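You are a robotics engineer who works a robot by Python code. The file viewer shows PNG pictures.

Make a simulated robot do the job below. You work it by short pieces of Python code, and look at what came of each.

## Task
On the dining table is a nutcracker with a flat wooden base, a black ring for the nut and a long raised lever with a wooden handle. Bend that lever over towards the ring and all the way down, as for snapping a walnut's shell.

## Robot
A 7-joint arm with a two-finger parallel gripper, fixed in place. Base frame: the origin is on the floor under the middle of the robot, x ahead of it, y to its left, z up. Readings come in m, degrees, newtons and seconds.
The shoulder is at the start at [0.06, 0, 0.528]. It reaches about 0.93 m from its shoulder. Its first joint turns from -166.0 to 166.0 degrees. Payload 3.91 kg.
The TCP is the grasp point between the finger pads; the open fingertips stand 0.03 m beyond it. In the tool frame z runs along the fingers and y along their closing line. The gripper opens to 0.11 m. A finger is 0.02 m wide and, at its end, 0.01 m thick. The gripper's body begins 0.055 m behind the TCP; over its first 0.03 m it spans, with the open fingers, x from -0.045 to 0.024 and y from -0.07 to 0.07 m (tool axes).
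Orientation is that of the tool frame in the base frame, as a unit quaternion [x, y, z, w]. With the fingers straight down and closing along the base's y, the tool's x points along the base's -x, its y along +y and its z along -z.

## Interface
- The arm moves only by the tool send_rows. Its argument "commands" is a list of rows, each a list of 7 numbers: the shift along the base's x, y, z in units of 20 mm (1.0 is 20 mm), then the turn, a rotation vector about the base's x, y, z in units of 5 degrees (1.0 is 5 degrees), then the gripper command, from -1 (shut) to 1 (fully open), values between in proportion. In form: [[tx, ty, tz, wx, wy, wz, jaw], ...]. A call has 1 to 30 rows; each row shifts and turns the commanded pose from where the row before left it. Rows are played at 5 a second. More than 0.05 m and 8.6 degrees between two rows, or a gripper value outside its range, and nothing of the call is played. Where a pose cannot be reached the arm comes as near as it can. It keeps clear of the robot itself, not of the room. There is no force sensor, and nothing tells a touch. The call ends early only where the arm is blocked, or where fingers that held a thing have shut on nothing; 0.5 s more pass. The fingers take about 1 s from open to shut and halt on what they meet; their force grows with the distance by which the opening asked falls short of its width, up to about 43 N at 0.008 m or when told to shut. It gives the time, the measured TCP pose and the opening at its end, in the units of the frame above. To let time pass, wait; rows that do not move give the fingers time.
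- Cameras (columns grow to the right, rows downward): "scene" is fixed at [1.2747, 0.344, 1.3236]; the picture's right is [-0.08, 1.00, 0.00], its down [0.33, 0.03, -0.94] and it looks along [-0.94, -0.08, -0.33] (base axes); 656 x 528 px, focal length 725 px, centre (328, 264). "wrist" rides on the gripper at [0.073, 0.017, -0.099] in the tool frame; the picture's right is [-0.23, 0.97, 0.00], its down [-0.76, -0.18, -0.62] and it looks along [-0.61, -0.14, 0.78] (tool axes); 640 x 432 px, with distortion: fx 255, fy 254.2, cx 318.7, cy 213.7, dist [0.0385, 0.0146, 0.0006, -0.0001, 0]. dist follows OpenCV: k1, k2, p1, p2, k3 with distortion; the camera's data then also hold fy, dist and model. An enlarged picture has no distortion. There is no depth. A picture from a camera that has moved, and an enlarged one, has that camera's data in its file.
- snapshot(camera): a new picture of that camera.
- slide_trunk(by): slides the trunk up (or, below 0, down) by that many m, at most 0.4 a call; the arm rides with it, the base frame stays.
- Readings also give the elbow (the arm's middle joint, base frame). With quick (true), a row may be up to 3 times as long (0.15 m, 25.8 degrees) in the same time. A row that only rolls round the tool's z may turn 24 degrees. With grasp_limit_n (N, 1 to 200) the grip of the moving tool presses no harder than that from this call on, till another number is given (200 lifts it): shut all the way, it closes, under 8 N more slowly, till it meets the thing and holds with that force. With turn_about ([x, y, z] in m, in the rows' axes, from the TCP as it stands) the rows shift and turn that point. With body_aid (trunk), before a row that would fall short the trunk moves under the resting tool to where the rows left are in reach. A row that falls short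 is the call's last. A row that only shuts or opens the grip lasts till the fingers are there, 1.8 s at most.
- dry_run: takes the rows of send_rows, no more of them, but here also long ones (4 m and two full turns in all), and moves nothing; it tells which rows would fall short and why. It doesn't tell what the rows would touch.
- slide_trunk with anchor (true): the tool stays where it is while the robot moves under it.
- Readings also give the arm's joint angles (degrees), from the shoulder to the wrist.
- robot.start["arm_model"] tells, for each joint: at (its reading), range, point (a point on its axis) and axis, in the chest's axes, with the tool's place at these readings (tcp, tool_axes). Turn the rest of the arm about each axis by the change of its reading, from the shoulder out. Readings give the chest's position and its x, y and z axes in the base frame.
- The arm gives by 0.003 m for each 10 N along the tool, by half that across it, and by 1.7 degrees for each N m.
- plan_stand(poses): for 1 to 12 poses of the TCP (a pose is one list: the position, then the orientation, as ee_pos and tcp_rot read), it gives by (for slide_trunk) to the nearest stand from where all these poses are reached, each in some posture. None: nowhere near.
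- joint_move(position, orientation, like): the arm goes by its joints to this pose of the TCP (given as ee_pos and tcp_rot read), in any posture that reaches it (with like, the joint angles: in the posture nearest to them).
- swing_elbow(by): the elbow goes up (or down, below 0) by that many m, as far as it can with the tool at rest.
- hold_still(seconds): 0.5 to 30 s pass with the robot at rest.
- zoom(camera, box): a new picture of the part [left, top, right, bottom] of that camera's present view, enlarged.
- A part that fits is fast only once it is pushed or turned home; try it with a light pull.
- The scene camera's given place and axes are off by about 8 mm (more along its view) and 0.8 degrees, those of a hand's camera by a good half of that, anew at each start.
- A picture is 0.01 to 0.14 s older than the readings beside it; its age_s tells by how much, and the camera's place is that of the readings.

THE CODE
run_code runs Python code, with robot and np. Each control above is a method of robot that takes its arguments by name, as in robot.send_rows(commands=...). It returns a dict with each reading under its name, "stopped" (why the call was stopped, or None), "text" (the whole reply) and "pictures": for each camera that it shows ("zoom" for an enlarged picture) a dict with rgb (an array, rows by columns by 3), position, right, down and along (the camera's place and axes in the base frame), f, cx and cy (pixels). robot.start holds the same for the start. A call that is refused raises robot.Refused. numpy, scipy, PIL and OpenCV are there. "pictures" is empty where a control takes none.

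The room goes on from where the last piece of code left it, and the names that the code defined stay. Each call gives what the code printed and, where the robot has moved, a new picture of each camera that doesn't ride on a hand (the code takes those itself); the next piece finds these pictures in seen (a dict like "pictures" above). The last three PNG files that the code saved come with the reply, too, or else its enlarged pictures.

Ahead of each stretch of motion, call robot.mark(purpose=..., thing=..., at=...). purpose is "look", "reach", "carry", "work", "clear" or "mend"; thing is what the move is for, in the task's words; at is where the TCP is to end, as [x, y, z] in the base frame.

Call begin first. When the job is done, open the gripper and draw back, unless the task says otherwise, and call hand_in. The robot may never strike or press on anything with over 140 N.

Request:
begin()

```text
The code runs in /workdir/runs/start0.
time_s: 0.0
ee_pos: [0.4483, 0.0309, 0.8299]
tcp_rot: [0.0, 1.0, -0.001, 0.0]
width: 0.1098
joint angles: [5.9, 5.0, 11.6, 67.8, -1.0, 107.3, 5.4]
elbow: [0.1298, -0.0012, 0.8973]
trunk travel left (down, up): [-0.083, 0.107]
chest position: [-0.0, 0.0006, 0.5271]
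chest axes: [[1.0, 0.0, -0.0014], [0.0, 1.0, -0.0012], [0.0014, 0.0012, 1.0]]
at 0 s; pictures: scene
```

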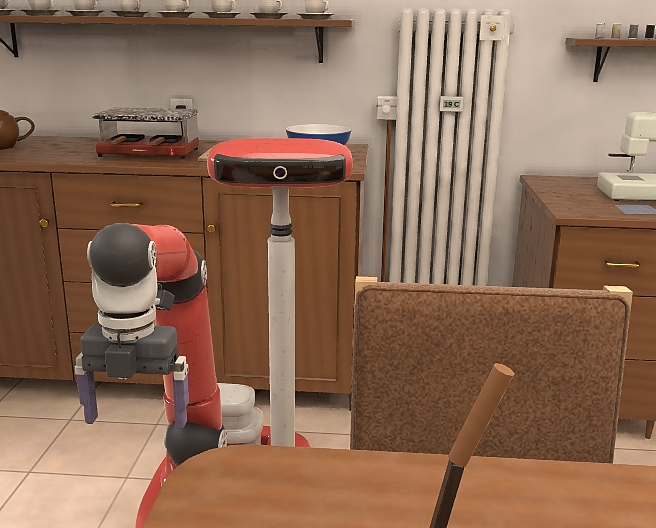

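```python
from PIL import Image
r=robot.snapshot(camera="wrist")
print(r['text'])
for k,p in r['pictures'].items():
    print(k,{a:b for a,b in p.items() if a!='rgb'})
    Image.fromarray(p['rgb']).resize((1280,864),Image.LANCZOS).save('w0.png')
w0=r['pictures']['wrist']
print({a:b for a,b in robot.start.items() if a!='pictures'})
s0=robot.start['pictures']['scene']
print({a:b for a,b in s0.items() if a!='rgb'})
```

```text
taken
wrist {'position': array([0.3756, 0.0481, 0.9291]), 'right': array([ 0.2276,  0.9737, -0.0016]), 'down': array([ 0.7622, -0.1772,  0.6226]), 'along': array([ 0.6059, -0.1429, -0.7826]), 'f': 255.0, 'cx': 318.7, 'cy': 213.7, 'fy': 254.2, 'dist': array([ 0.0385,  0.0146,  0.0006, -0.0001,  0.    ]), 'model': 'radial', 'age_s': 0.045}
{'stopped': None, 'text': 'time_s: 0.0\nee_pos: [0.4483, 0.0309, 0.8299]\ntcp_rot: [0.0, 1.0, -0.001, 0.0]\nwidth: 0.1098\njoint angles: [5.9, 5.0, 11.6, 67.8, -1.0, 107.3, 5.4]\nelbow: [0.1298, -0.0012, 0.8973]\ntrunk travel left (down, up): [-0.083, 0.107]\nchest position: [-0.0, 0.0006, 0.5271]\nchest axes: [[1.0, 0.0, -0.0014], [0.0, 1.0, -0.0012], [0.0014, 0.0012, 1.0]]', 'time_s': 0.0, 'ee_pos': [0.4483, 0.0309, 0.8299], 'tcp_rot': [0.0, 1.0, -0.001, 0.0], 'width': 0.1098, 'joint angles': [5.9, 5.0, 11.6, 67.8, -1.0, 107.3, 5.4], 'elbow': [0.1298, -0.0012, 0.8973], 'trunk travel left (down, up)': [-0.083, 0.107], 'chest position': [-0.0, 0.0006, 0.5271], 'chest axes': [[1.0, 0.0, -0.0014], [0.0, 1.0, -0.0012], [0.0014, 0.0012, 1.0]], 'arm_model': {'at': [5.87, 4.97, 11.61, 67.8, -1.02, 107.3, 5.4], 'range': [[-164.0, 164.0], [-84.0, 118.0], [-147.0, 147.0], [2.0, 147.0], [-164.0, 164.0], [-115.0, 115.0], [-172.0, 172.0]], 'point': [[0.0595, -0.0004, -0.1672], [0.0593, -0.0006, 0.0003], [0.0688, -0.0018, 0.1122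], [0.1287, -0.0006, 0.3702], [0.2225, 0.0075, 0.4395], [0.4458, 0.0285, 0.5098], [0.4459, 0.0286, 0.4398]], 'axis': [[0.0014, 0.0012, -1.0], [0.1022, 0.9948, 0.0013], [0.0848, -0.0101, 0.9963], [-0.0993, 0.9949, 0.0185], [0.95, 0.0892, 0.2992], [-0.094, 0.9956, 0.0015], [0.0017, 0.0016, -1.0]], 'slides': [False, False, False, False, False, False, False], 'tcp': [0.4461, 0.0288, 0.3048], 'tool_axes': [[-1.0, 0.0001, -0.0017], [0.0001, 1.0, 0.0016], [0.0017, 0.0016, -1.0]]}}
{'position': array([1.2747, 0.344 , 1.3236]), 'right': array([-0.0796,  0.9968,  0.    ]), 'down': array([ 0.327 ,  0.0261, -0.9447]), 'along': array([-0.9417, -0.0752, -0.3281]), 'f': 725.3, 'cx': 328.0, 'cy': 264.0, 'age_s': 0.055}
at 0 s; pictures: w0.png
```

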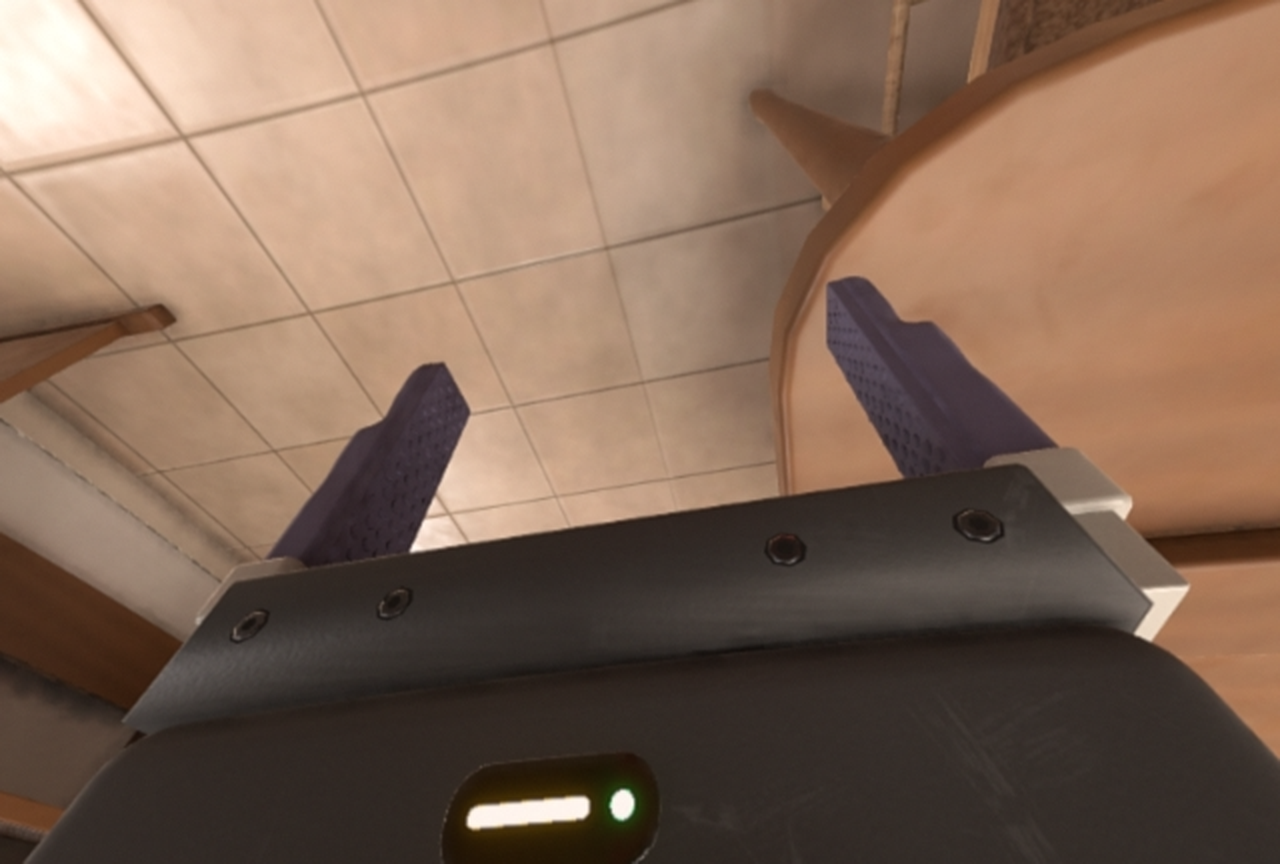

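```python
r=robot.zoom(camera="scene",box=[370,348,570,528])
z0=r['pictures']['zoom']
print({a:b for a,b in z0.items() if a!='rgb'}, z0['rgb'].shape)
Image.fromarray(z0['rgb']).save('z0.png')
r=robot.zoom(camera="scene",box=[0,200,400,528])
z1=r['pictures']['zoom']
Image.fromarray(z1['rgb']).save('z1.png')
import cv2
def ray(p,u,v):
    if 'dist' in p and p['dist'] is not None:
        K=np.array([[p['f'],0,p['cx']],[0,p.get('fy',p['f']),p['cy']],[0,0,1]])
        x,y=cv2.undistortPoints(np.array([[[u,v]]],float),K,np.array(p['dist']))[0,0]
    else:
        x=(u-p['cx'])/p['f'];y=(v-p['cy'])/p['f']
    d=x*np.array(p['right'])+y*np.array(p['down'])+np.array(p['along'])
    return np.array(p['position']),d/np.linalg.norm(d)
def proj(p,X):
    X=np.atleast_2d(X)-np.array(p['position'])
    c=np.stack([X@p['right'],X@p['down'],X@p['along']],1)
    K=np.array([[p['f'],0,p['cx']],[0,p.get('fy',p['f']),p['cy']],[0,0,1]])
    d=np.array(p['dist']) if 'dist' in p else np.zeros(5)
    return cv2.projectPoints(c,np.zeros(3),np.zeros(3),K,d)[0][:,0]
def onz(p,u,v,z):
    o,d=ray(p,u,v);return o+d*(z-o[2])/d[2]
for z in [0.66,0.7,0.72,0.75,0.78]:
    print(z)
    print(' scene',[onz(s0,u,v,z)[:2].round(3).tolist() for u,v in [(143,527),(165,482),(190,458),(225,446),(350,449),(650,465)]])
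    print(' wrist',[onz(w0,u/2,v/2,z)[:2].round(3).tolist() for u,v in [(779,490),(772,350),(800,255),(890,135),(970,80),(1160,0)]])
for t in [0.5,0.6,0.7,0.8]:
    o,d=ray(s0,503,370);print(o+t*d)
```

```text
{'position': array([1.2747, 0.344 , 1.3236]), 'right': array([-0.0796,  0.9968,  0.    ]), 'down': array([ 0.327 ,  0.0261, -0.9447]), 'along': array([-0.9417, -0.0752, -0.3281]), 'f': 2127.6, 'cx': -88.5, 'cy': -246.4, 'age_s': 0.055} (528, 656, 3)
0.66
 scene [[0.48, 0.027], [0.38, 0.028], [0.316, 0.049], [0.279, 0.097], [0.271, 0.299], [0.278, 0.765]]
 wrist [[0.666, 0.088], [0.544, 0.091], [0.49, 0.109], [0.444, 0.15], [0.431, 0.18], [0.425, 0.242]]
0.7
 scene [[0.528, 0.046], [0.434, 0.047], [0.374, 0.067], [0.339, 0.112], [0.332, 0.302], [0.338, 0.74]]
 wrist [[0.623, 0.082], [0.519, 0.085], [0.473, 0.1], [0.434, 0.134], [0.423, 0.16], [0.417, 0.213]]
0.72
 scene [[0.552, 0.056], [0.461, 0.057], [0.403, 0.076], [0.369, 0.119], [0.362, 0.303], [0.368, 0.727]]
 wrist [[0.601, 0.079], [0.507, 0.081], [0.464, 0.095], [0.429, 0.127], [0.419, 0.15], [0.414, 0.199]]
0.75
 scene [[0.588, 0.07], [0.501, 0.071], [0.446, 0.089], [0.414, 0.131], [0.407, 0.305], [0.413, 0.708]]
 wrist [[0.569, 0.075], [0.488, 0.077], [0.452, 0.089], [0.421, 0.116], [0.413, 0.136], [0.408, 0.177]]
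0.78
 scene [[0.624, 0.085], [0.541, 0.085], [0.489, 0.103], [0.459, 0.142], [0.453, 0.307], [0.458, 0.689]]
 wrist [[0.536, 0.07], [0.469, 0.072], [0.439, 0.082], [0.413, 0.104], [0.407, 0.121], [0.403, 0.155]]
[0.83531428 0.42538036 1.09928453]
[0.74743714 0.44165643 1.05442144]
[0.65956    0.4579325  1.00955835]
[0.57168285 0.47420857 0.96469525]
at 0 s; pictures: z0.png, z1.png
```

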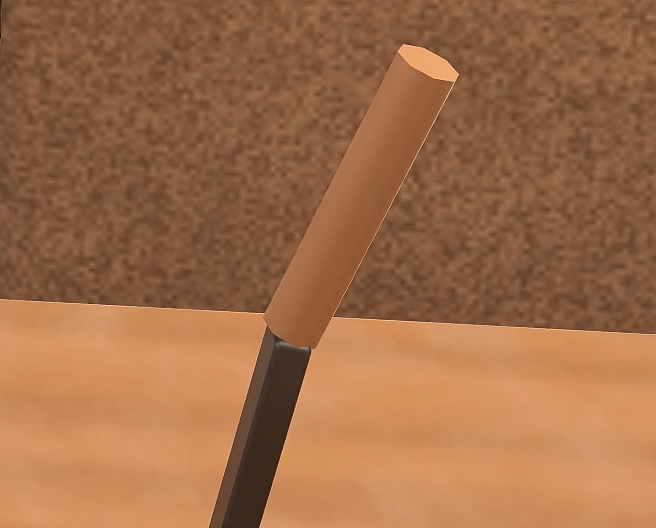

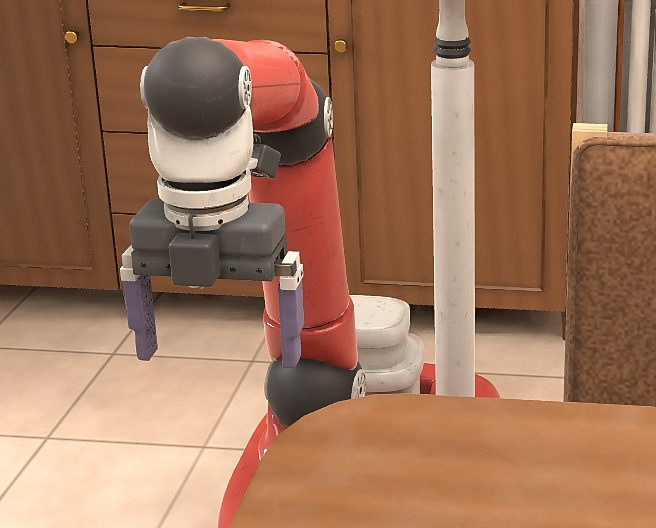

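```python
from scipy.spatial.transform import Rotation as R, Slerp
def ony(p,u,v,y):
    o,d=ray(p,u,v);return o+d*(y-o[1])/d[1]
for uv in [(990,5),(978,70),(900,10),(890,120)]:
    print([ony(w0,uv[0]/2,uv[1]/2,y).round(3) for y in (0.3,0.32)])
for x in [0.2,0.25,0.3,0.35,0.4]:
    for uv in [(356,278),(352,448),(632,288)]:
        o,d=ray(s0,*uv);print((o+d*(x-o[0])/d[0]).round(3),end=' ')
    print()
am=robot.start['arm_model']
def fk(q,st):
    pts=[np.array(p) for p in am['point']]+[np.array(am['tcp'])]
    ax=[np.array(a) for a in am['axis']]
    T=np.array(am['tool_axes']).T
    for i in range(7):
        Ri=R.from_rotvec(ax[i]/np.linalg.norm(ax[i])*np.radians(q[i]-am['at'][i]))
        for j in range(i+1,8): pts[j]=pts[i]+Ri.apply(pts[j]-pts[i])
        for j in range(i+1,7): ax[j]=Ri.apply(ax[j])
        T=Ri.as_matrix()@T
    C=np.array(st['chest axes']).T
    return np.array([C@p+st['chest position'] for p in pts]),C@T
def toolrot(yaw,pitch,roll=0):
    # pitch: lean of the fingers forward from straight down
    return R.from_euler('z',yaw,degrees=True)*R.from_euler('y',-pitch,degrees=True)*R.from_quat([0,1,0,0])*R.from_euler('z',roll,degrees=True)
def rows_from(poses,jaw):
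    rows=[]
    for i,((p0,r0),(p1,r1)) in enumerate(zip(poses[:-1],poses[1:])):
        j=jaw[i] if hasattr(jaw,'__len__') else jaw
        rows.append([*((np.array(p1)-p0)/0.02),*(np.degrees((r1*r0.inv()).as_rotvec())/5),j])
    return [[float(a) for a in r] for r in rows]
def line(p0,r0,p1,r1,n,via=None):
    s=Slerp([0,1],R.concatenate([r0,r1]));out=[]
    for t in np.linspace(0,1,n+1):
        u=0.5*t+0.5*(3*t*t-2*t**3)
        p=np.array(p0)*(1-u)+np.array(p1)*u if via is None else (1-u)**2*np.array(p0)+2*u*(1-u)*np.array(via)+u*u*np.array(p1)
        out.append((p,s(min(u,1))))
    return out
st=robot.start
P=line(st['ee_pos'],R.from_quat(st['tcp_rot']),[0.53,0.21,1.0],toolrot(48,32),12,via=[0.47,0.08,0.96])
rows=rows_from(P,1)
d=robot.dry_run(commands=rows);print(d)
```

```text
[array([0.437, 0.3  , 0.423]), array([0.442, 0.32 , 0.383])]
[array([0.475, 0.3  , 0.424]), array([0.483, 0.32 , 0.384])]
[array([0.438, 0.3  , 0.257]), array([0.443, 0.32 , 0.204])]
[array([0.531, 0.3  , 0.257]), array([0.544, 0.32 , 0.204])]
[0.2   0.303 0.927] [0.2   0.3   0.615] [0.2   0.727 0.923] 
[0.25  0.304 0.945] [0.25  0.302 0.648] [0.25  0.709 0.942] 
[0.3   0.306 0.964] [0.3   0.304 0.681] [0.3   0.691 0.96 ] 
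[0.35  0.308 0.982] [0.35  0.306 0.714] [0.35  0.673 0.979] 
[0.4   0.31  1.001] [0.4   0.308 0.747] [0.4   0.656 0.998] 
{'stopped': None, 'text': 'would fall short: row 7, 8, 9, 10, 12 (row 7: joint 6 at its end (1 is at the shoulder); short by 0.03 m and 6.0 degrees; the last pose is in reach with the trunk moved by 0.1 m; with body_aid the robot looks for a place from which the rows are in reach)', 'would fall short': 'row 7, 8, 9, 10, 12 (row 7: joint 6 at its end (1 is at the shoulder); short by 0.03 m and 6.0 degrees; the last pose is in reach with the trunk moved by 0.1 m; with body_aid the robot looks for a place from which the rows are in reach)', 'pictures': {}}
at 0 s; pictures: scene
```

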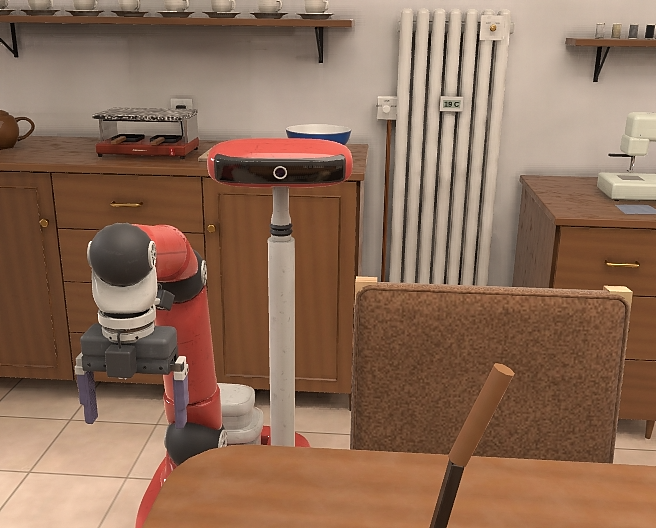

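```python
robot.mark(purpose="reach",thing="nutcracker's lever",at=[0.53,0.22,1.01])
st=robot.slide_trunk(by=0.1);print(st['text'])
P=line(st['ee_pos'],R.from_quat(st['tcp_rot']),[0.53,0.22,1.01],toolrot(50,32),10)
rows=rows_from(P,1)
d=robot.dry_run(commands=rows);print(d['text'])
```

```text
time_s: 1.7
ee_pos: [0.4489, 0.0308, 0.9295]
tcp_rot: [0.0, 1.0, -0.002, 0.0]
width: 0.1098
joint angles: [6.1, 5.0, 11.9, 68.0, -1.1, 107.2, 5.4]
elbow: [0.1339, -0.0005, 0.997]
trunk travel left (down, up): [-0.183, 0.007]
chest position: [0.0002, 0.0003, 0.6292]
chest axes: [[1.0, 0.0, -0.0014], [0.0, 1.0, -0.0012], [0.0014, 0.0012, 1.0]]
every row is in reach
at 2 s; pictures: scene
```

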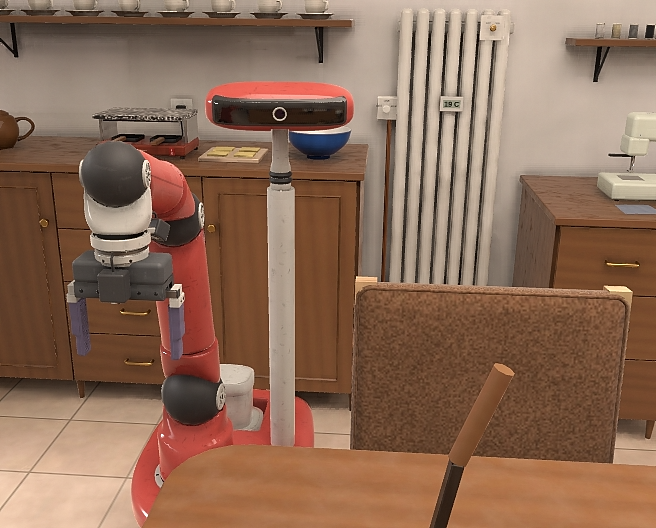

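```python
def snap(name,cam="wrist",s=2):
    p=robot.snapshot(camera=cam)['pictures'][cam]
    im=Image.fromarray(p['rgb']);im.resize((im.width*s,im.height*s),Image.LANCZOS).save(name+'.png');return p
w1=snap('w1')
st=robot.send_rows(commands=rows);print(st['text'])
w2=snap('w2')
```

```text
time_s: 4.9
ee_pos: [0.5283, 0.2205, 1.0115]
tcp_rot: [-0.405, 0.872, 0.116, 0.249]
width: 0.1098
joint angles: [-5.4, 17.6, 23.8, 41.9, 5.2, 92.4, -21.8]
elbow: [0.2024, 0.0294, 0.9763]
joints allow a turn about the tool's z of: [200.0, -160.0]
trunk travel left (down, up): [-0.183, 0.007]
chest position: [0.0004, 0.0006, 0.6291]
chest axes: [[1.0, 0.0, -0.0018], [0.0, 1.0, -0.0018], [0.0018, 0.0018, 1.0]]
at 5 s; pictures: scene, w1.png, w2.png
```

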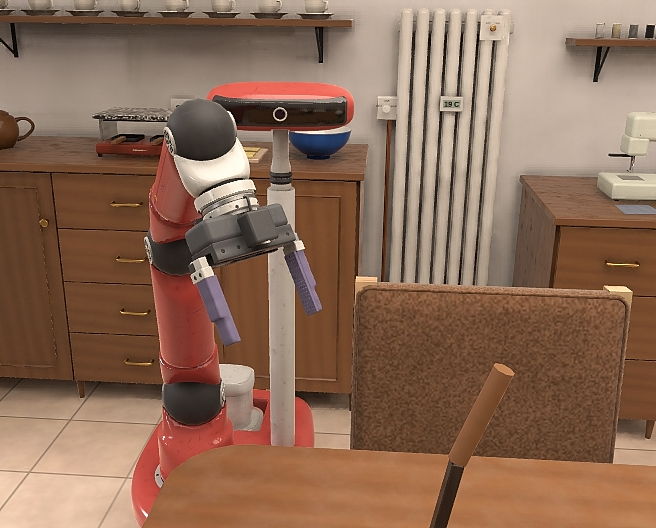

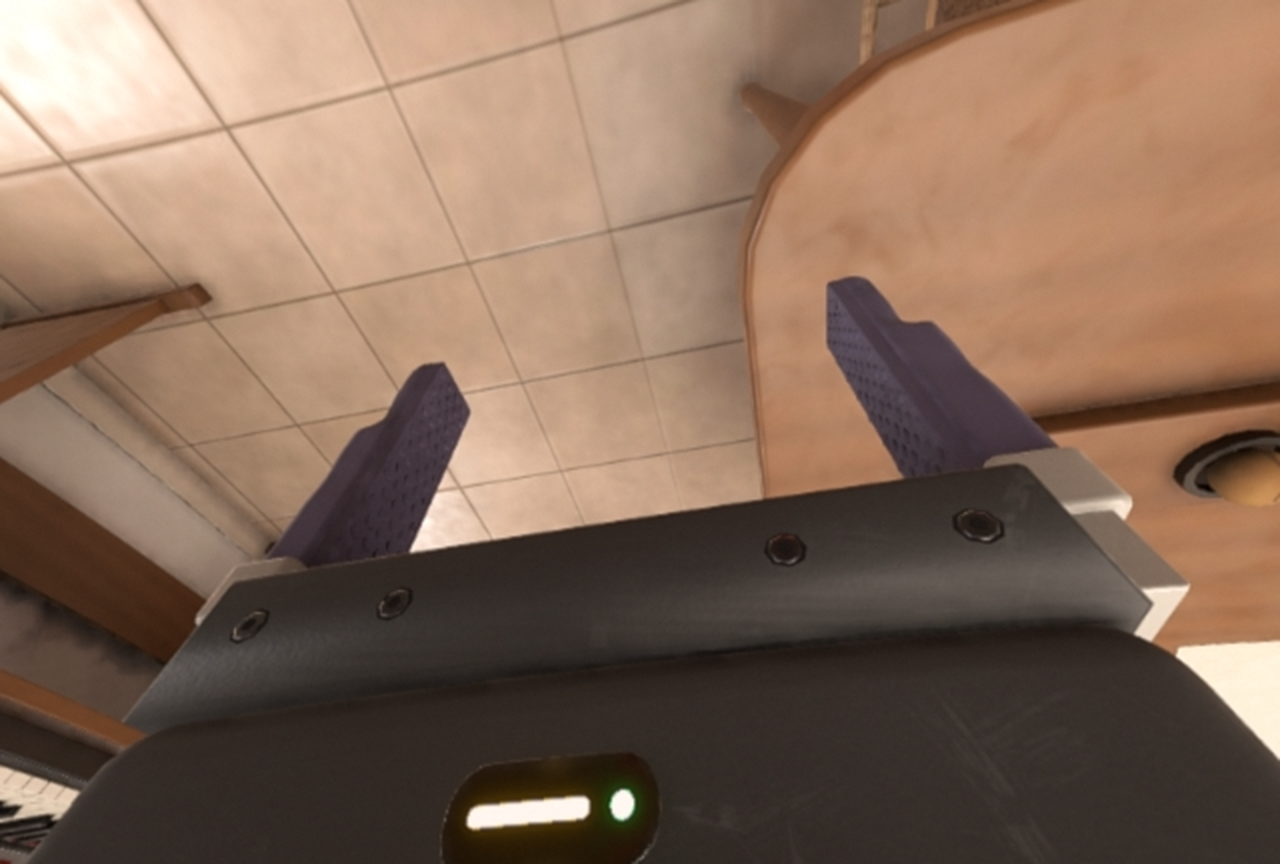

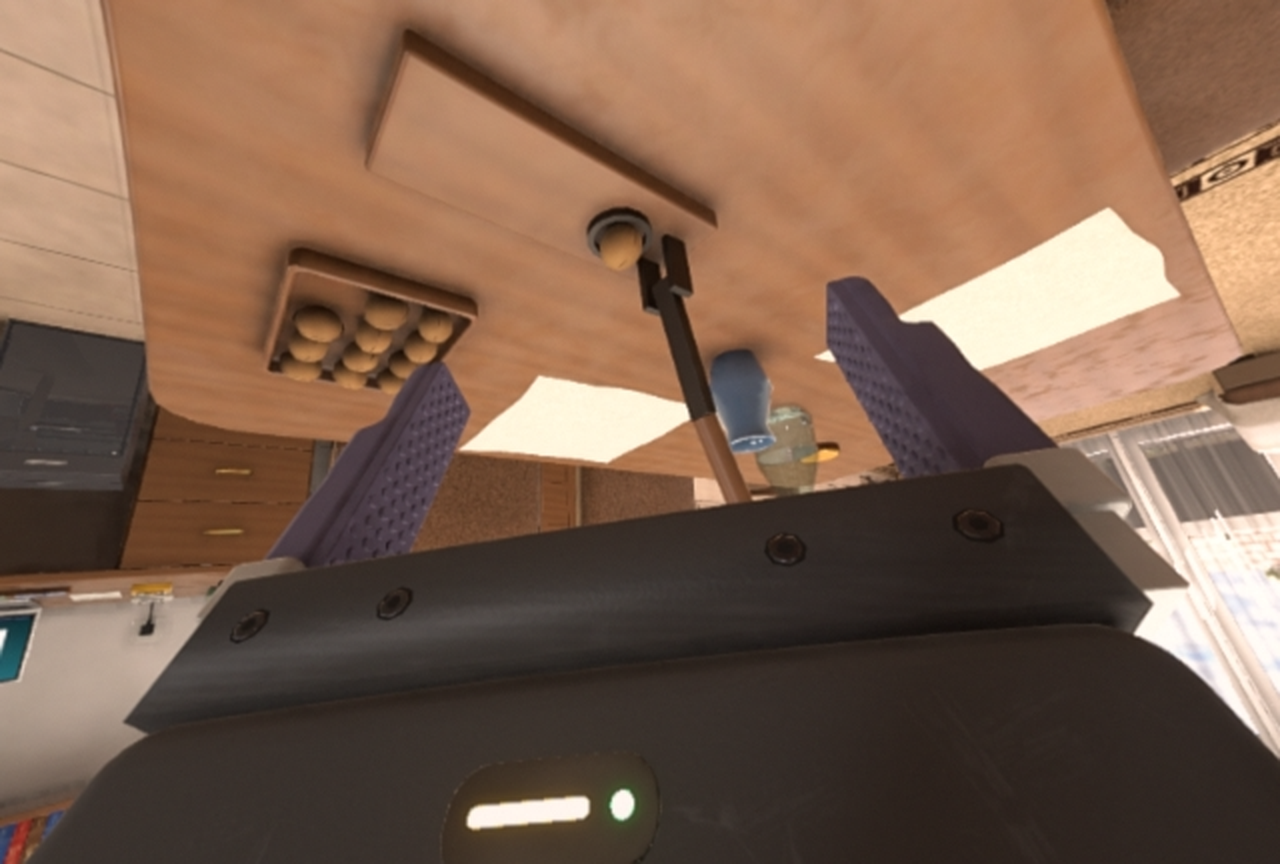

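```python
def zoom(name,cam,box):
    p=robot.zoom(camera=cam,box=box)['pictures']['zoom']
    im=Image.fromarray(p['rgb']);im.resize((im.width*2,im.height*2),Image.LANCZOS).save(name+'.png')
    print(name,im.size,{a:b for a,b in p.items() if a!='rgb'});return p
a1=zoom('a1','wrist',[270,90,380,165])
a2=zoom('a2','wrist',[165,5,385,155])
a3=zoom('a3','wrist',[245,115,455,257])
```

```text
a1 (640, 435) {'position': array([0.4416, 0.1446, 1.0558]), 'right': array([-0.6183,  0.7767,  0.1204]), 'down': array([0.3433, 0.129 , 0.9304]), 'along': array([ 0.707 ,  0.6165, -0.3465]), 'f': 1488.3, 'cx': 283.3, 'cy': 718.6, 'age_s': 0.056}
a2 (640, 435) {'position': array([0.4416, 0.1446, 1.0558]), 'right': array([-0.6183,  0.7767,  0.1204]), 'down': array([0.3433, 0.129 , 0.9304]), 'along': array([ 0.707 ,  0.6165, -0.3465]), 'f': 752.2, 'cx': 445.3, 'cy': 602.5, 'age_s': 0.056}
a3 (640, 435) {'position': array([0.4416, 0.1446, 1.0558]), 'right': array([-0.6183,  0.7767,  0.1204]), 'down': array([0.3433, 0.129 , 0.9304]), 'along': array([ 0.707 ,  0.6165, -0.3465]), 'f': 782.7, 'cx': 226.0, 'cy': 302.0, 'age_s': 0.056}
at 5 s; pictures: a1.png, a2.png, a3.png
```

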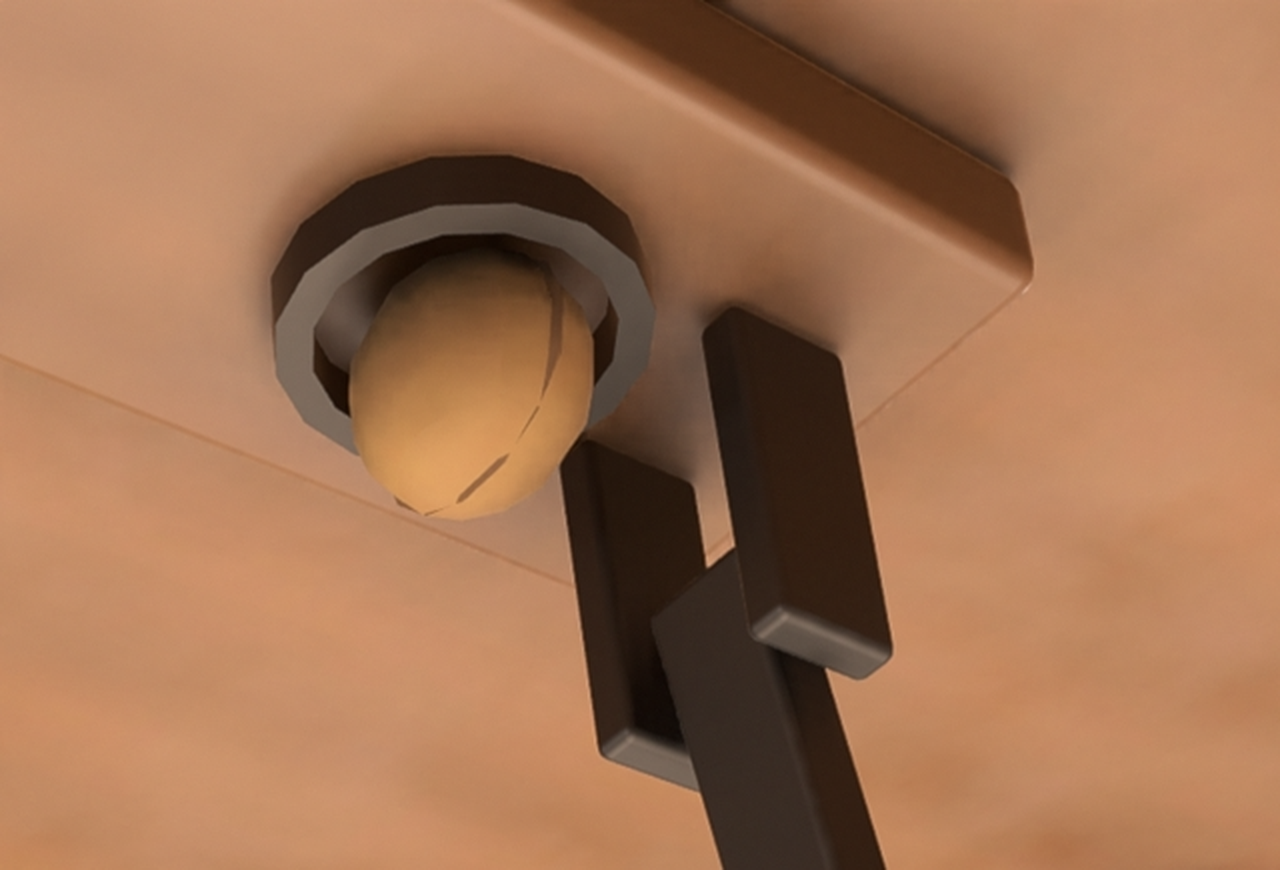

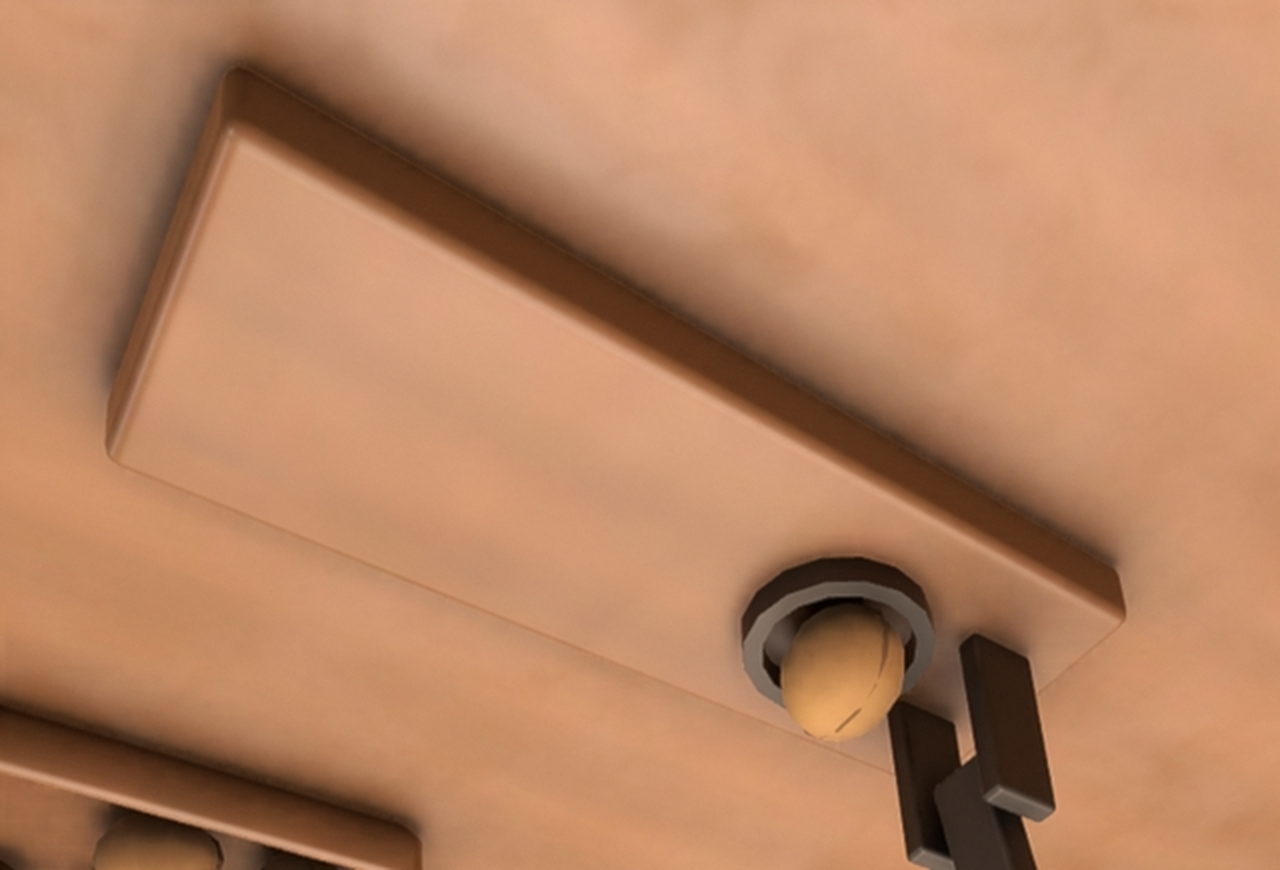

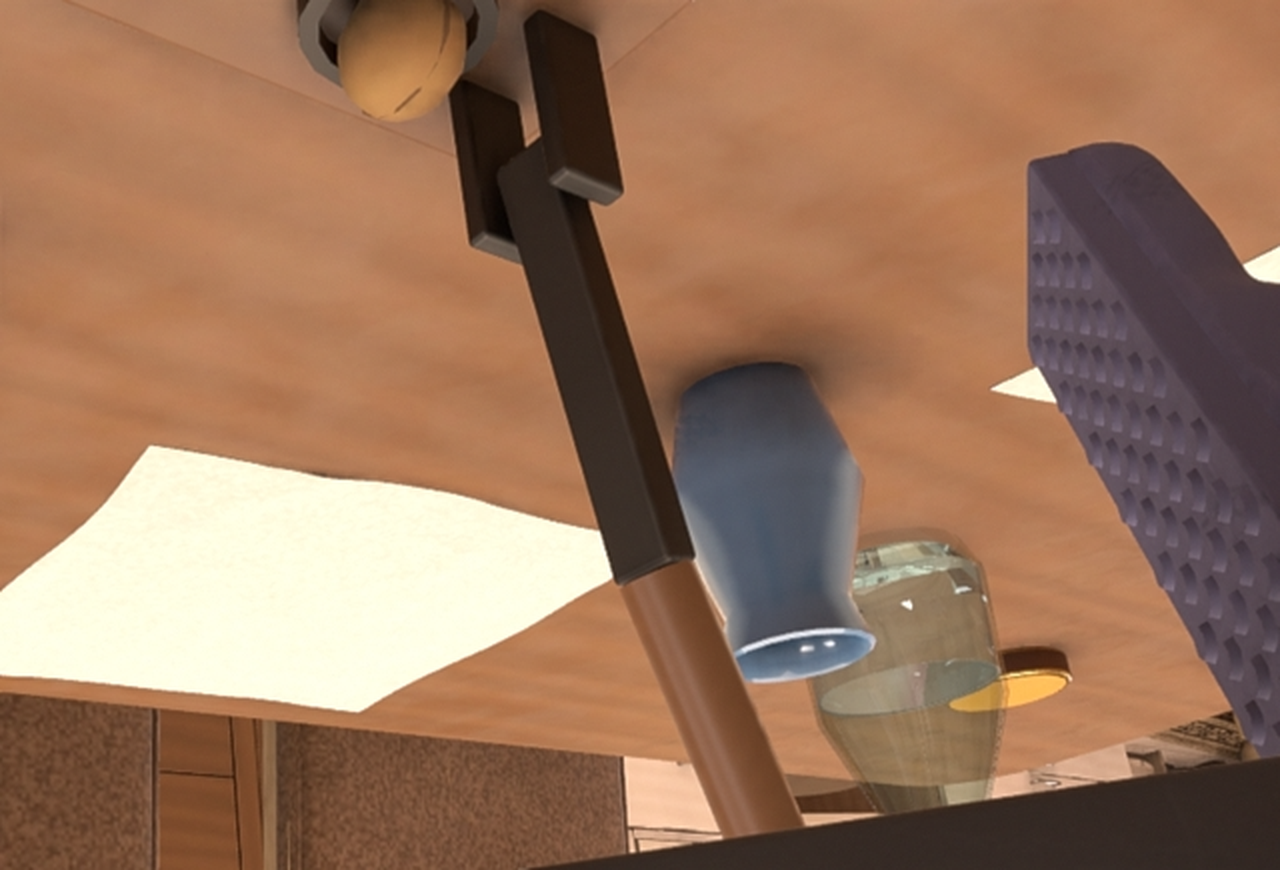

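```python
def tri(*rs):
    A=np.zeros((3,3));b=np.zeros(3)
    for o,d in rs:
        M=np.eye(3)-np.outer(d,d);A+=M;b+=M@o
    X=np.linalg.solve(A,b)
    return X.round(4),[round(float(np.linalg.norm(np.cross(X-o,d))),4) for o,d in rs]
def r2(p,u,v): return ray(p,u/2,v/2)
def z2(p,u,v,z): return onz(p,u/2,v/2,z).round(4)
print('junction',tri(ray(z0,292,327),r2(a3,657,575)))
print('nut',tri(r2(w1,1250,478),r2(a1,471,385)))
for zt in [0.74,0.75,0.76]:
    print('table',zt)
    b0=z2(a2,232,60,zt);b1=z2(a2,1117,566,zt);b2=z2(a2,108,400,zt)
    print(b0,b1,b2,np.linalg.norm(b1-b0),np.degrees(np.arctan2(*(b1-b0)[[1,0]])))
    print(' w1 edge',z2(w1,1035,417,zt),z2(w1,1278,382,zt),' w0',z2(w0,1150,538,zt),z2(w0,1278,531,zt))
for zb in [0.765,0.77]:
    print('top',zb,[z2(a2,*uv,zb) for uv in [(231,130),(1128,620),(106,457)]])
    print('posts bottom',[z2(a1,*uv,zb) for uv in [(702,330),(733,305),(841,355),(590,438),(695,483)]])
for zp in [0.82,0.825,0.83]:
    print('posts top',[z2(a1,*uv,zp) for uv in [(750,638),(779,607),(893,655),(629,729),(600,755)]])
```

```text
junction (array([0.6788, 0.4192, 0.9229]), [0.0006, 0.0006])
nut (array([0.6856, 0.3613, 0.7847]), [0.0025, 0.0025])
table 0.74
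[0.6459 0.1954 0.74  ] [0.6459 0.4408 0.74  ] [0.7358 0.1945 0.74  ] 0.24540000000000003 90.0
 w1 edge [0.6527 0.2654 0.74  ] [0.6543 0.3946 0.74  ]  w0 [0.6586 0.2651 0.74  ] [0.6626 0.3186 0.74  ]
table 0.75
[0.6394 0.1938 0.75  ] [0.6394 0.4314 0.75  ] [0.7265 0.193  0.75  ] 0.2376 90.0
 w1 edge [0.6431 0.2578 0.75  ] [0.6447 0.3825 0.75  ]  w0 [0.6437 0.2536 0.75  ] [0.6475 0.3043 0.75  ]
table 0.76
[0.633  0.1922 0.76  ] [0.633 0.422 0.76 ] [0.7172 0.1914 0.76  ] 0.22979999999999998 90.0
 w1 edge [0.6336 0.2503 0.76  ] [0.6351 0.3705 0.76  ]  w0 [0.6287 0.2422 0.76  ] [0.6323 0.29   0.76  ]
top 0.765 [array([0.6419, 0.1948, 0.765 ]), array([0.6424, 0.4352, 0.765 ]), array([0.728 , 0.1937, 0.765 ])]
posts bottom [array([0.6749, 0.4002, 0.765 ]), array([0.6688, 0.4007, 0.765 ]), array([0.6683, 0.4214, 0.765 ]), array([0.701 , 0.4007, 0.765 ]), array([0.7009, 0.4213, 0.765 ])]
top 0.77 [array([0.6384, 0.194 , 0.77  ]), array([0.6389, 0.4302, 0.77  ]), array([0.7231, 0.1929, 0.77  ])]
posts bottom [array([0.6709, 0.3958, 0.77  ]), array([0.6649, 0.3963, 0.77  ]), array([0.6644, 0.4166, 0.77  ]), array([0.6966, 0.3963, 0.77  ]), array([0.6964, 0.4166, 0.77  ])]
posts top [array([0.6725, 0.3967, 0.82  ]), array([0.6655, 0.3956, 0.82  ]), array([0.6656, 0.4171, 0.82  ]), array([0.697 , 0.3957, 0.82  ]), array([0.704 , 0.3961, 0.82  ])]
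posts top [array([0.6676, 0.3914, 0.825 ]), array([0.6607, 0.3903, 0.825 ]), array([0.6609, 0.4113, 0.825 ]), array([0.6916, 0.3904, 0.825 ]), array([0.6984, 0.3908, 0.825 ])]
posts top [array([0.6627, 0.3861, 0.83  ]), array([0.656, 0.385, 0.83 ]), array([0.6561, 0.4056, 0.83  ]), array([0.6862, 0.3851, 0.83  ]), array([0.6929, 0.3855, 0.83  ])]
at 5 s; pictures: none, as the robot has not moved
```

```python
def onx(o_d,x):
    o,d=o_d;return (o+d*(x-o[0])/d[0]).round(4)
xc=0.684
for hw in [0.009,0.010,0.011]:
    print('hw',hw)
    print(' far edge',onx(r2(a1,650,620),xc+hw),onx(r2(a1,722,868),xc+hw),onx(r2(a3,615,584),xc+hw))
    print(' near edge',onx(r2(a1,777,652),xc-hw),onx(r2(a1,838,868),xc-hw),onx(r2(a3,670,562),xc-hw))
    print(' back edge',onx(r2(a1,827,670),xc-hw),onx(r2(a1,886,868),xc-hw),onx(r2(a3,696,556),xc-hw))
print('handle wrist',onx(r2(a3,660,577),xc),onx(r2(a3,764,830),xc))
print('scene handle',onx(ray(z0,292,330),xc),onx(ray(z0,428,63),xc),' bar',onx(ray(z0,235,527),xc),onx(ray(z0,287,345),xc))
print('scene dia',np.linalg.norm(onx(ray(z0,399,49),xc)-onx(ray(z0,458,78),xc)))
# check of scene camera against fingertips
s2=seen['scene']
Rt=R.from_quat(st['tcp_rot'])
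tips=[np.array(st['ee_pos'])+Rt.apply([0,s*0.06,0.03]) for s in (-1,1)]
zz=zoom('zz','scene',[180,220,340,350])
print(proj(zz,np.array(tips))*2)
```

```text
hw 0.009
 far edge [0.693  0.3991 0.8031] [0.693  0.4056 0.8419] [0.693  0.4186 0.9196]
 near edge [0.675  0.4043 0.818 ] [0.675  0.409  0.8509] [0.675  0.4198 0.9205]
 back edge [0.675  0.4139 0.8177] [0.675  0.4187 0.8482] [0.675  0.4299 0.9172]
hw 0.01
 far edge [0.694  0.4001 0.8021] [0.694  0.4067 0.8411] [0.694  0.4197 0.919 ]
 near edge [0.674  0.4032 0.8191] [0.674  0.4079 0.8518] [0.674  0.4186 0.921 ]
 back edge [0.674  0.4127 0.8187] [0.674  0.4175 0.8491] [0.674  0.4287 0.9178]
hw 0.011
 far edge [0.695  0.4012 0.8011] [0.695  0.4077 0.8402] [0.695  0.4208 0.9185]
 near edge [0.673  0.4021 0.8201] [0.673  0.4067 0.8527] [0.673  0.4174 0.9216]
 back edge [0.673  0.4116 0.8197] [0.673  0.4163 0.85  ] [0.673  0.4275 0.9184]
handle wrist [0.684  0.4256 0.9201] [0.684  0.4469 0.9838]
scene handle [0.684  0.419  0.9258] [0.684  0.4543 1.0226]  bar [0.684  0.4047 0.8485] [0.684  0.4178 0.9202]
scene dia 0.02052729889683489
zz (656, 528) {'position': array([1.2747, 0.344 , 1.3236]), 'right': array([-0.0796,  0.9968,  0.    ]), 'down': array([ 0.327 ,  0.0261, -0.9447]), 'along': array([-0.9417, -0.0752, -0.3281]), 'f': 2946.0, 'cx': 604.2, 'cy': 178.7, 'age_s': 0.032}
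[[ 486.18129177 1038.67695514]
 [1137.94357594  780.6123787 ]]
at 5 s; pictures: zz.png
```

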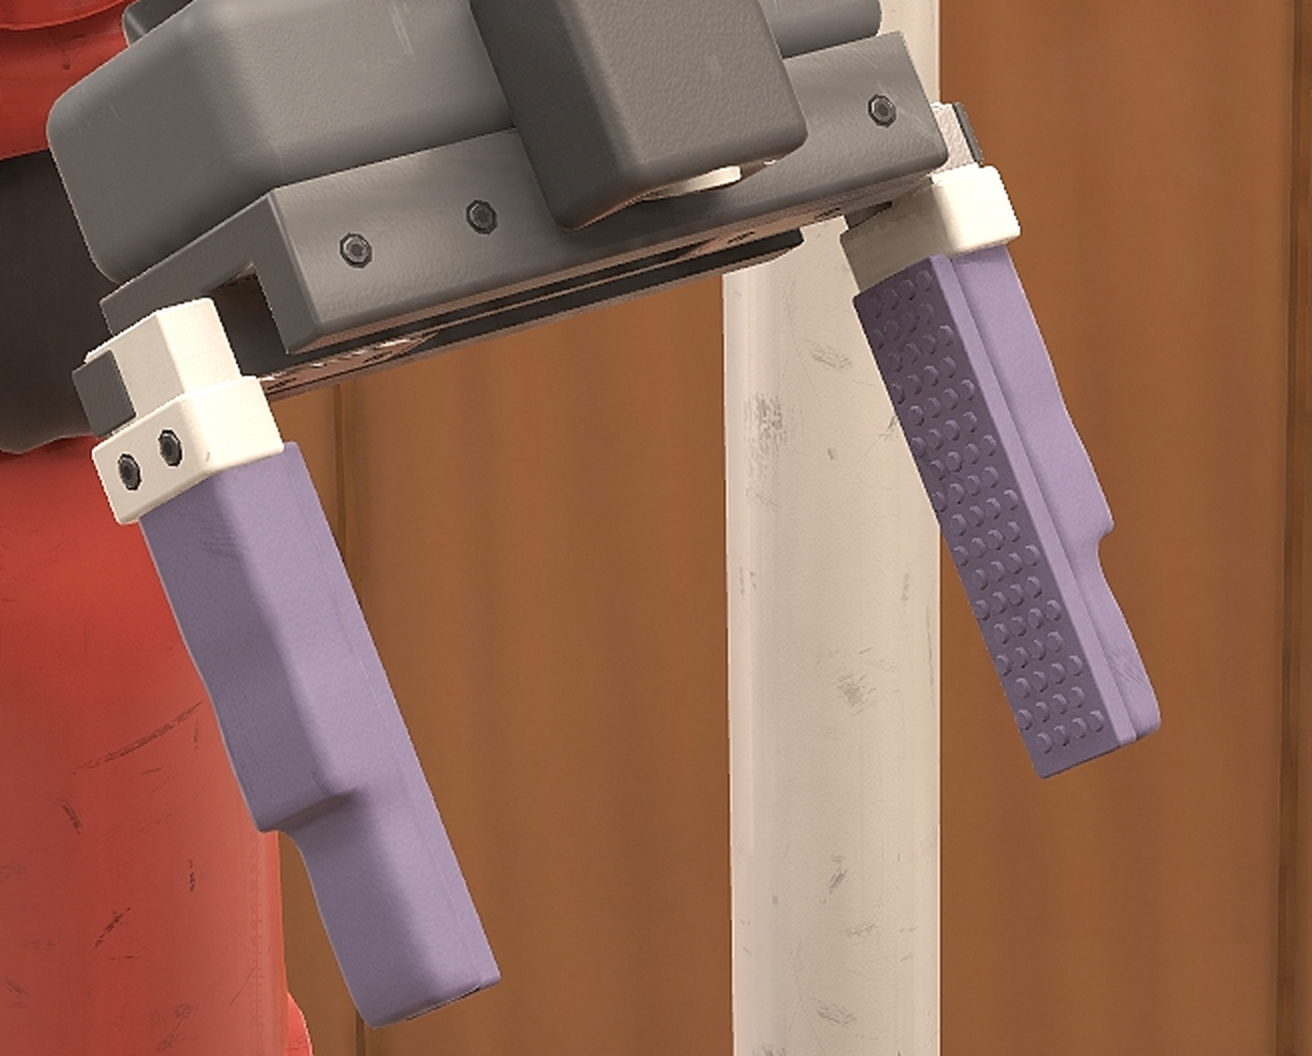

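```python
from scipy.optimize import least_squares
H=np.array([0.684,0.4065,0.806]);J0=np.array([0.684,0.4256,0.920])
h0=np.array([0,np.sin(np.radians(19.3)),np.cos(np.radians(19.3))]);n0=np.array([0,h0[2],-h0[1]])
def lever(th,s=0.072):
    Rx=R.from_euler('x',th,degrees=True)
    return H+Rx.apply(J0+s*h0-H),Rx.apply(h0),Rx.apply(n0)
def pose(th,phi,psi,sgn,back=0.0,s=0.072):
    G,h,n=lever(th,s);phi,psi=np.radians([phi,psi])
    a=np.cos(phi)*np.array([1,0,0])+np.sin(phi)*n
    z=np.cos(psi)*a-np.sin(psi)*h
    y=sgn*np.cross(h,a);x=np.cross(y,z)
    return G-back*z,R.from_matrix(np.stack([x,y,z],1))
rng=np.array(am['range'])
def ik(p,r,q0,st):
    def f(q):
        pts,T=fk(q,st)
        return np.r_[(pts[-1]-p)*1000,np.degrees((R.from_matrix(T)*r.inv()).as_rotvec())*3,(q-q0)*0.02]
    s=least_squares(f,np.clip(q0,rng[:,0]+.01,rng[:,1]-.01),bounds=(rng[:,0],rng[:,1]));return s.x,np.linalg.norm(s.fun[:6])
def chair_d(pts):
    lo=np.array([0.1,0.305,0]);hi=np.array([0.32,0.75,0.97]);m=9
    for a,b in zip(pts[1:-1],pts[2:]):
        for t in np.linspace(0,1,15):
            p=a+(b-a)*t;m=min(m,np.linalg.norm(p-np.clip(p,lo,hi)))
    return m
for sgn in (1,-1):
    print('sgn',sgn,'tool x',pose(0,32,0,sgn)[1].apply([1,0,0]).round(2))
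    q=np.array(st['joint angles'])
    P=line(st['ee_pos'],R.from_quat(st['tcp_rot']),*pose(0,32,0,sgn,0.08),6)[1:]+[pose(0,32,0,sgn)]+[pose(th,32-77*th/100,15*th/100,sgn) for th in range(10,101,10)]
    for p,r in P:
        q,e=ik(p,r,q,st);pts,_=fk(q,st)
        print(p.round(3),q.round(0),round(e,1),'elbow',pts[3].round(2),'chair',round(chair_d(pts),3))
```

```text
sgn 1 tool x [ 0.   -0.33 -0.94]
[0.539 0.243 1.01 ] [ -6.  15.  24.  48.   5.  82. -21.] 0.0 elbow [0.19 0.03 0.98] chair 0.228
[0.554 0.276 1.009] [ -8.  13.  24.  55.   3.  67. -19.] 0.0 elbow [0.18 0.03 0.99] chair 0.223
[0.572 0.315 1.007] [-12.  12.  24.  62.  -2.  51. -15.] 0.0 elbow [0.17 0.04 0.99] chair 0.194
[0.59  0.353 1.005] [-18.  13.  21.  66. -11.  36.  -8.] 0.0 elbow [0.17 0.05 0.99] chair 0.156
[0.606 0.387 1.003] [-26.  15.  14.  68. -23.  24.   4.] 0.0 elbow [0.18 0.07 0.98] chair 0.122
[0.616 0.409 1.002] [-36.  17.   4.  68. -33.  17.  16.] 0.0 elbow [0.18 0.09 0.98] chair 0.098
[0.684 0.449 0.988] [-33.  33.   9.  46. -30.  23.   8.] 0.0 elbow [0.25 0.13 0.92] chair 0.093
[0.684 0.417 0.993] [-45.  29. -14.  56. -35.  15.  33.] 0.0 elbow [0.22 0.14 0.94] chair 0.077
[0.684 0.385 0.992] [-60.  29. -39.  63. -37.  11.  55.] 0.0 elbow [0.18 0.17 0.94] chair 0.059
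[0.684 0.353 0.985] [-68.  31. -54.  67. -35.  12.  70.] 0.0 elbow [0.17 0.18 0.94] chair 0.047
[0.684 0.322 0.973] [-72.  32. -60.  69. -32.  16.  80.] 0.0 elbow [0.16 0.19 0.94] chair 0.044
[0.684 0.295 0.956] [-72.  31. -61.  71. -27.  22.  86.] 0.0 elbow [0.16 0.19 0.94] chair 0.051
[0.684 0.27  0.934] [-70.  30. -59.  71. -22.  27.  91.] 0.0 elbow [0.16 0.18 0.94] chair 0.064
[0.684 0.25  0.909] [-66.  28. -56.  72. -15.  32.  93.] 0.0 elbow [0.17 0.17 0.95] chair 0.082
[0.684 0.235 0.88 ] [-61.  27. -50.  73.  -6.  35.  94.] 0.0 elbow [0.18 0.15 0.95] chair 0.104
[0.684 0.225 0.849] [-54.  25. -44.  74.   4.  38.  93.] 0.0 elbow [0.19 0.13 0.96] chair 0.128
[0.684 0.22  0.817] [-46.  25. -37.  75.  17.  41.  90.] 0.0 elbow [0.2  0.12 0.96] chair 0.154
sgn -1 tool x [-0.    0.33  0.94]
[0.539 0.243 1.01 ] [-5. 19. 24. 43. 14. 88. -4.] 0.0 elbow [0.22 0.03 0.97] chair 0.231
[0.554 0.276 1.009] [-2. 18. 23. 51. 27. 75. 18.] 0.0 elbow [0.21 0.02 0.97] chair 0.238
[0.572 0.315 1.007] [-3. 14. 22. 65. 40. 54. 41.] 0.0 elbow [0.18 0.02 0.98] chair 0.233
[0.59  0.353 1.005] [-10.  12.  20.  74.  46.  30.  69.] 0.0 elbow [0.17 0.03 0.99] chair 0.184
[0.606 0.387 1.003] [-37.  13.  -5.  74.  31.  14. 115.] 0.1 elbow [0.16 0.07 0.98] chair 0.127
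[0.616 0.409 1.002] [-67.  21. -41.  68.  22.  16. 155.] 0.0 elbow [0.15 0.14 0.97] chair 0.081
[0.684 0.449 0.988] [-53.  36. -36.  46.  28.  23. 156.] 0.0 elbow [0.22 0.18 0.91] chair 0.053
[0.684 0.417 0.993] [-62.  34. -48.  56.  29.  14. 168.] 0.0 elbow [0.19 0.19 0.93] chair 0.044
[0.684 0.385 0.992] [-72.  38. -69.  63.  44.  12. 172.] 0.0 elbow [0.17 0.22 0.92] chair 0.023
[0.684 0.353 0.985] [-77.  51. -96.  67.  75.  22. 172.] 0.1 elbow [0.16 0.27 0.87] chair 0.0
[0.684 0.322 0.973] [ -78.   57. -104.   74.   90.   27.  172.] 14.4 elbow [0.16 0.29 0.84] chair 0.0
[0.684 0.295 0.956] [-81.  50. -97.  81.  90.  19. 172.] 30.3 elbow [0.14 0.28 0.87] chair 0.011
[0.684 0.27  0.934] [-82.  41. -87.  86.  90.   9. 172.] 43.9 elbow [0.13 0.24 0.91] chair 0.046
[0.684 0.25  0.909] [-56.  23. -36.  72. 146. -35. 105.] 0.1 elbow [0.18 0.13 0.96] chair 0.101
[0.684 0.235 0.88 ] [-50.  23. -32.  73. 157. -37. 105.] 0.0 elbow [0.19 0.12 0.96] chair 0.122
[0.684 0.225 0.849] [-38.  21. -19.  74. 164. -39. 106.] 0.0 elbow [0.2  0.1  0.96] chair 0.153
[0.684 0.22  0.817] [-15.  22.   9.  75. 164. -41. 110.] 0.0 elbow [0.23 0.05 0.96] chair 0.196
at 5 s; pictures: none, as the robot has not moved
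```

```python
def wcam(p,r):
    c=dict(w2);Rt2=R.from_quat([-0.405, 0.872, 0.116, 0.249]);p2=np.array([0.5283, 0.2205, 1.0115])
    c['position']=p+r.apply(Rt2.inv().apply(w2['position']-p2))
    for k in ('right','down','along'): c[k]=r.apply(Rt2.inv().apply(w2[k]))
    return c
for phi in (-40,-60,-80):
    for psi in (15,30,45):
        p,r=pose(100,phi,psi,1,0.012)
        q,e=ik(p,r,np.array([-10,20,15,70,20,50,80.]),st)
        print(phi,psi,proj(wcam(p,r),np.array([[0.684,0.361,0.787]])).round(0),q.round(0),round(e,1),r.apply([0,0,1]).round(2))
P=line(st['ee_pos'],R.from_quat(st['tcp_rot']),*pose(0,32,0,1,0.07),11,via=[0.545,0.36,1.01])
rows=rows_from(P,list(np.linspace(1,0.1,11)))
print(robot.dry_run(commands=rows)['text'],P[-1][0])
print(np.array(rows).round(2))
```

```text
-40 15 [[ 178. -323.]] [-25.  18.  -5.  81. -11.  33. 107.] 0.0 [ 0.74  0.16 -0.65]
-40 30 [[ 241. -137.]] [-7. 18. 11. 82. 16. 32. 78.] 0.0 [ 0.66  0.4  -0.63]
-40 45 [[272. -40.]] [ 7. 22. 22. 80. 38. 39. 54.] 0.0 [ 0.54  0.62 -0.56]
-60 15 [[ 188. -316.]] [-21.  29.  -1.  57.  -3.  65. 104.] 0.0 [ 0.48  0.12 -0.87]
-60 30 [[ 246. -134.]] [-11.  27.   7.  61.  12.  60.  92.] 0.0 [ 0.43  0.37 -0.82]
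-60 45 [[276. -39.]] [-0. 28. 15. 63. 28. 60. 79.] 0.0 [ 0.35  0.6  -0.72]
-80 15 [[ 196. -315.]] [-19.  51.  -2.  12.   5. 103. 107.] 9.4 [ 0.17  0.1  -0.98]
-80 30 [[ 252. -134.]] [-12.  47.   6.  22.  13.  96. 106.] 0.1 [ 0.15  0.36 -0.92]
-80 45 [[279. -38.]] [-4. 41. 14. 39. 24. 85. 99.] 0.0 [ 0.12  0.59 -0.8 ]
every row is in reach [0.62463663 0.41438735 1.00021388]
[[ 0.11  0.78 -0.01  0.23 -0.52 -0.1   1.  ]
 [ 0.18  1.02 -0.02  0.31 -0.7  -0.13  0.91]
 [ 0.26  1.16 -0.03  0.37 -0.85 -0.16  0.82]
 [ 0.36  1.21 -0.04  0.42 -0.95 -0.18  0.73]
 [ 0.46  1.18 -0.05  0.44 -1.01 -0.19  0.64]
 [ 0.55  1.1  -0.06  0.45 -1.03 -0.19  0.55]
 [ 0.61  0.97 -0.07  0.44 -1.01 -0.19  0.46]
 [ 0.65  0.82 -0.08  0.42 -0.95 -0.18  0.37]
 [ 0.64  0.65 -0.08  0.37 -0.85 -0.16  0.28]
 [ 0.57  0.48 -0.07  0.31 -0.7  -0.13  0.19]
 [ 0.44  0.32 -0.05  0.23 -0.52 -0.1   0.1 ]]
at 5 s; pictures: scene
```

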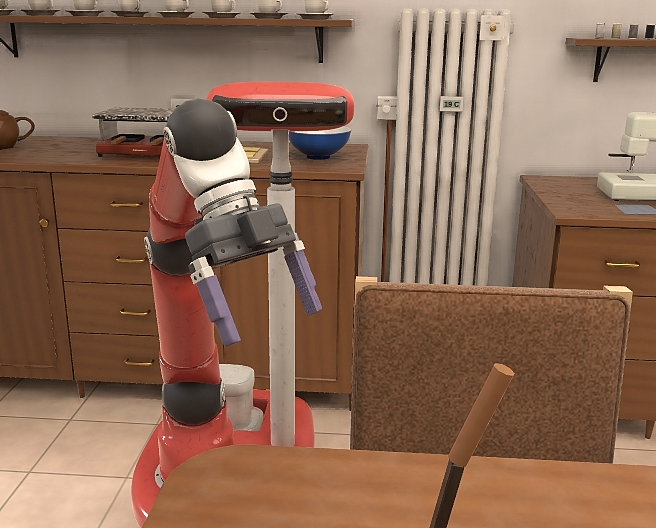

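```python
robot.mark(purpose="reach",thing="the lever's wooden handle",at=[float(a) for a in P[-1][0]])
st=robot.send_rows(commands=rows);print(st['text'])
cmd=P[-1]
print(cmd[0],cmd[1].as_quat(),'chair',chair_d(fk(st['joint angles'],st)[0]))
w3=snap('w3')
b1=zoom('b1','wrist',[130,0,490,243])
print(proj(b1,np.array([lever(0,s)[0] for s in (0,0.072,0.104)]))*2)
```

```text
time_s: 7.6
ee_pos: [0.6257, 0.4114, 1.0016]
tcp_rot: [-0.308, 0.702, 0.08, 0.636]
width: 0.0609
joint angles: [-32.7, 18.6, 7.8, 66.4, -33.3, 17.6, 14.8]
elbow: [0.1886, 0.0859, 0.9729]
joints allow a turn about the tool's z of: [220.0, -210.0]
trunk travel left (down, up): [-0.183, 0.007]
chest position: [0.0008, 0.0001, 0.6272]
chest axes: [[1.0, 0.0, -0.0019], [0.0, 1.0, -0.0028], [0.0019, 0.0028, 1.0]]
[0.62463663 0.41438735 1.00021388] [-0.30608714  0.70276855  0.07820719  0.63742503] chair 0.10240114803419184
b1 (640, 435) {'position': array([0.5327, 0.3507, 0.9433]), 'right': array([-0.5206,  0.8518, -0.0576]), 'down': array([-0.4318, -0.2044,  0.8785]), 'along': array([0.7366, 0.4823, 0.4743]), 'f': 463.7, 'cx': 334.5, 'cy': 379.9, 'age_s': 0.047}
[[576.44467752  72.94888435]
 [683.05445297 521.67396527]
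 [715.45368772 658.0437229 ]]
at 8 s; pictures: scene, w3.png, b1.png
```

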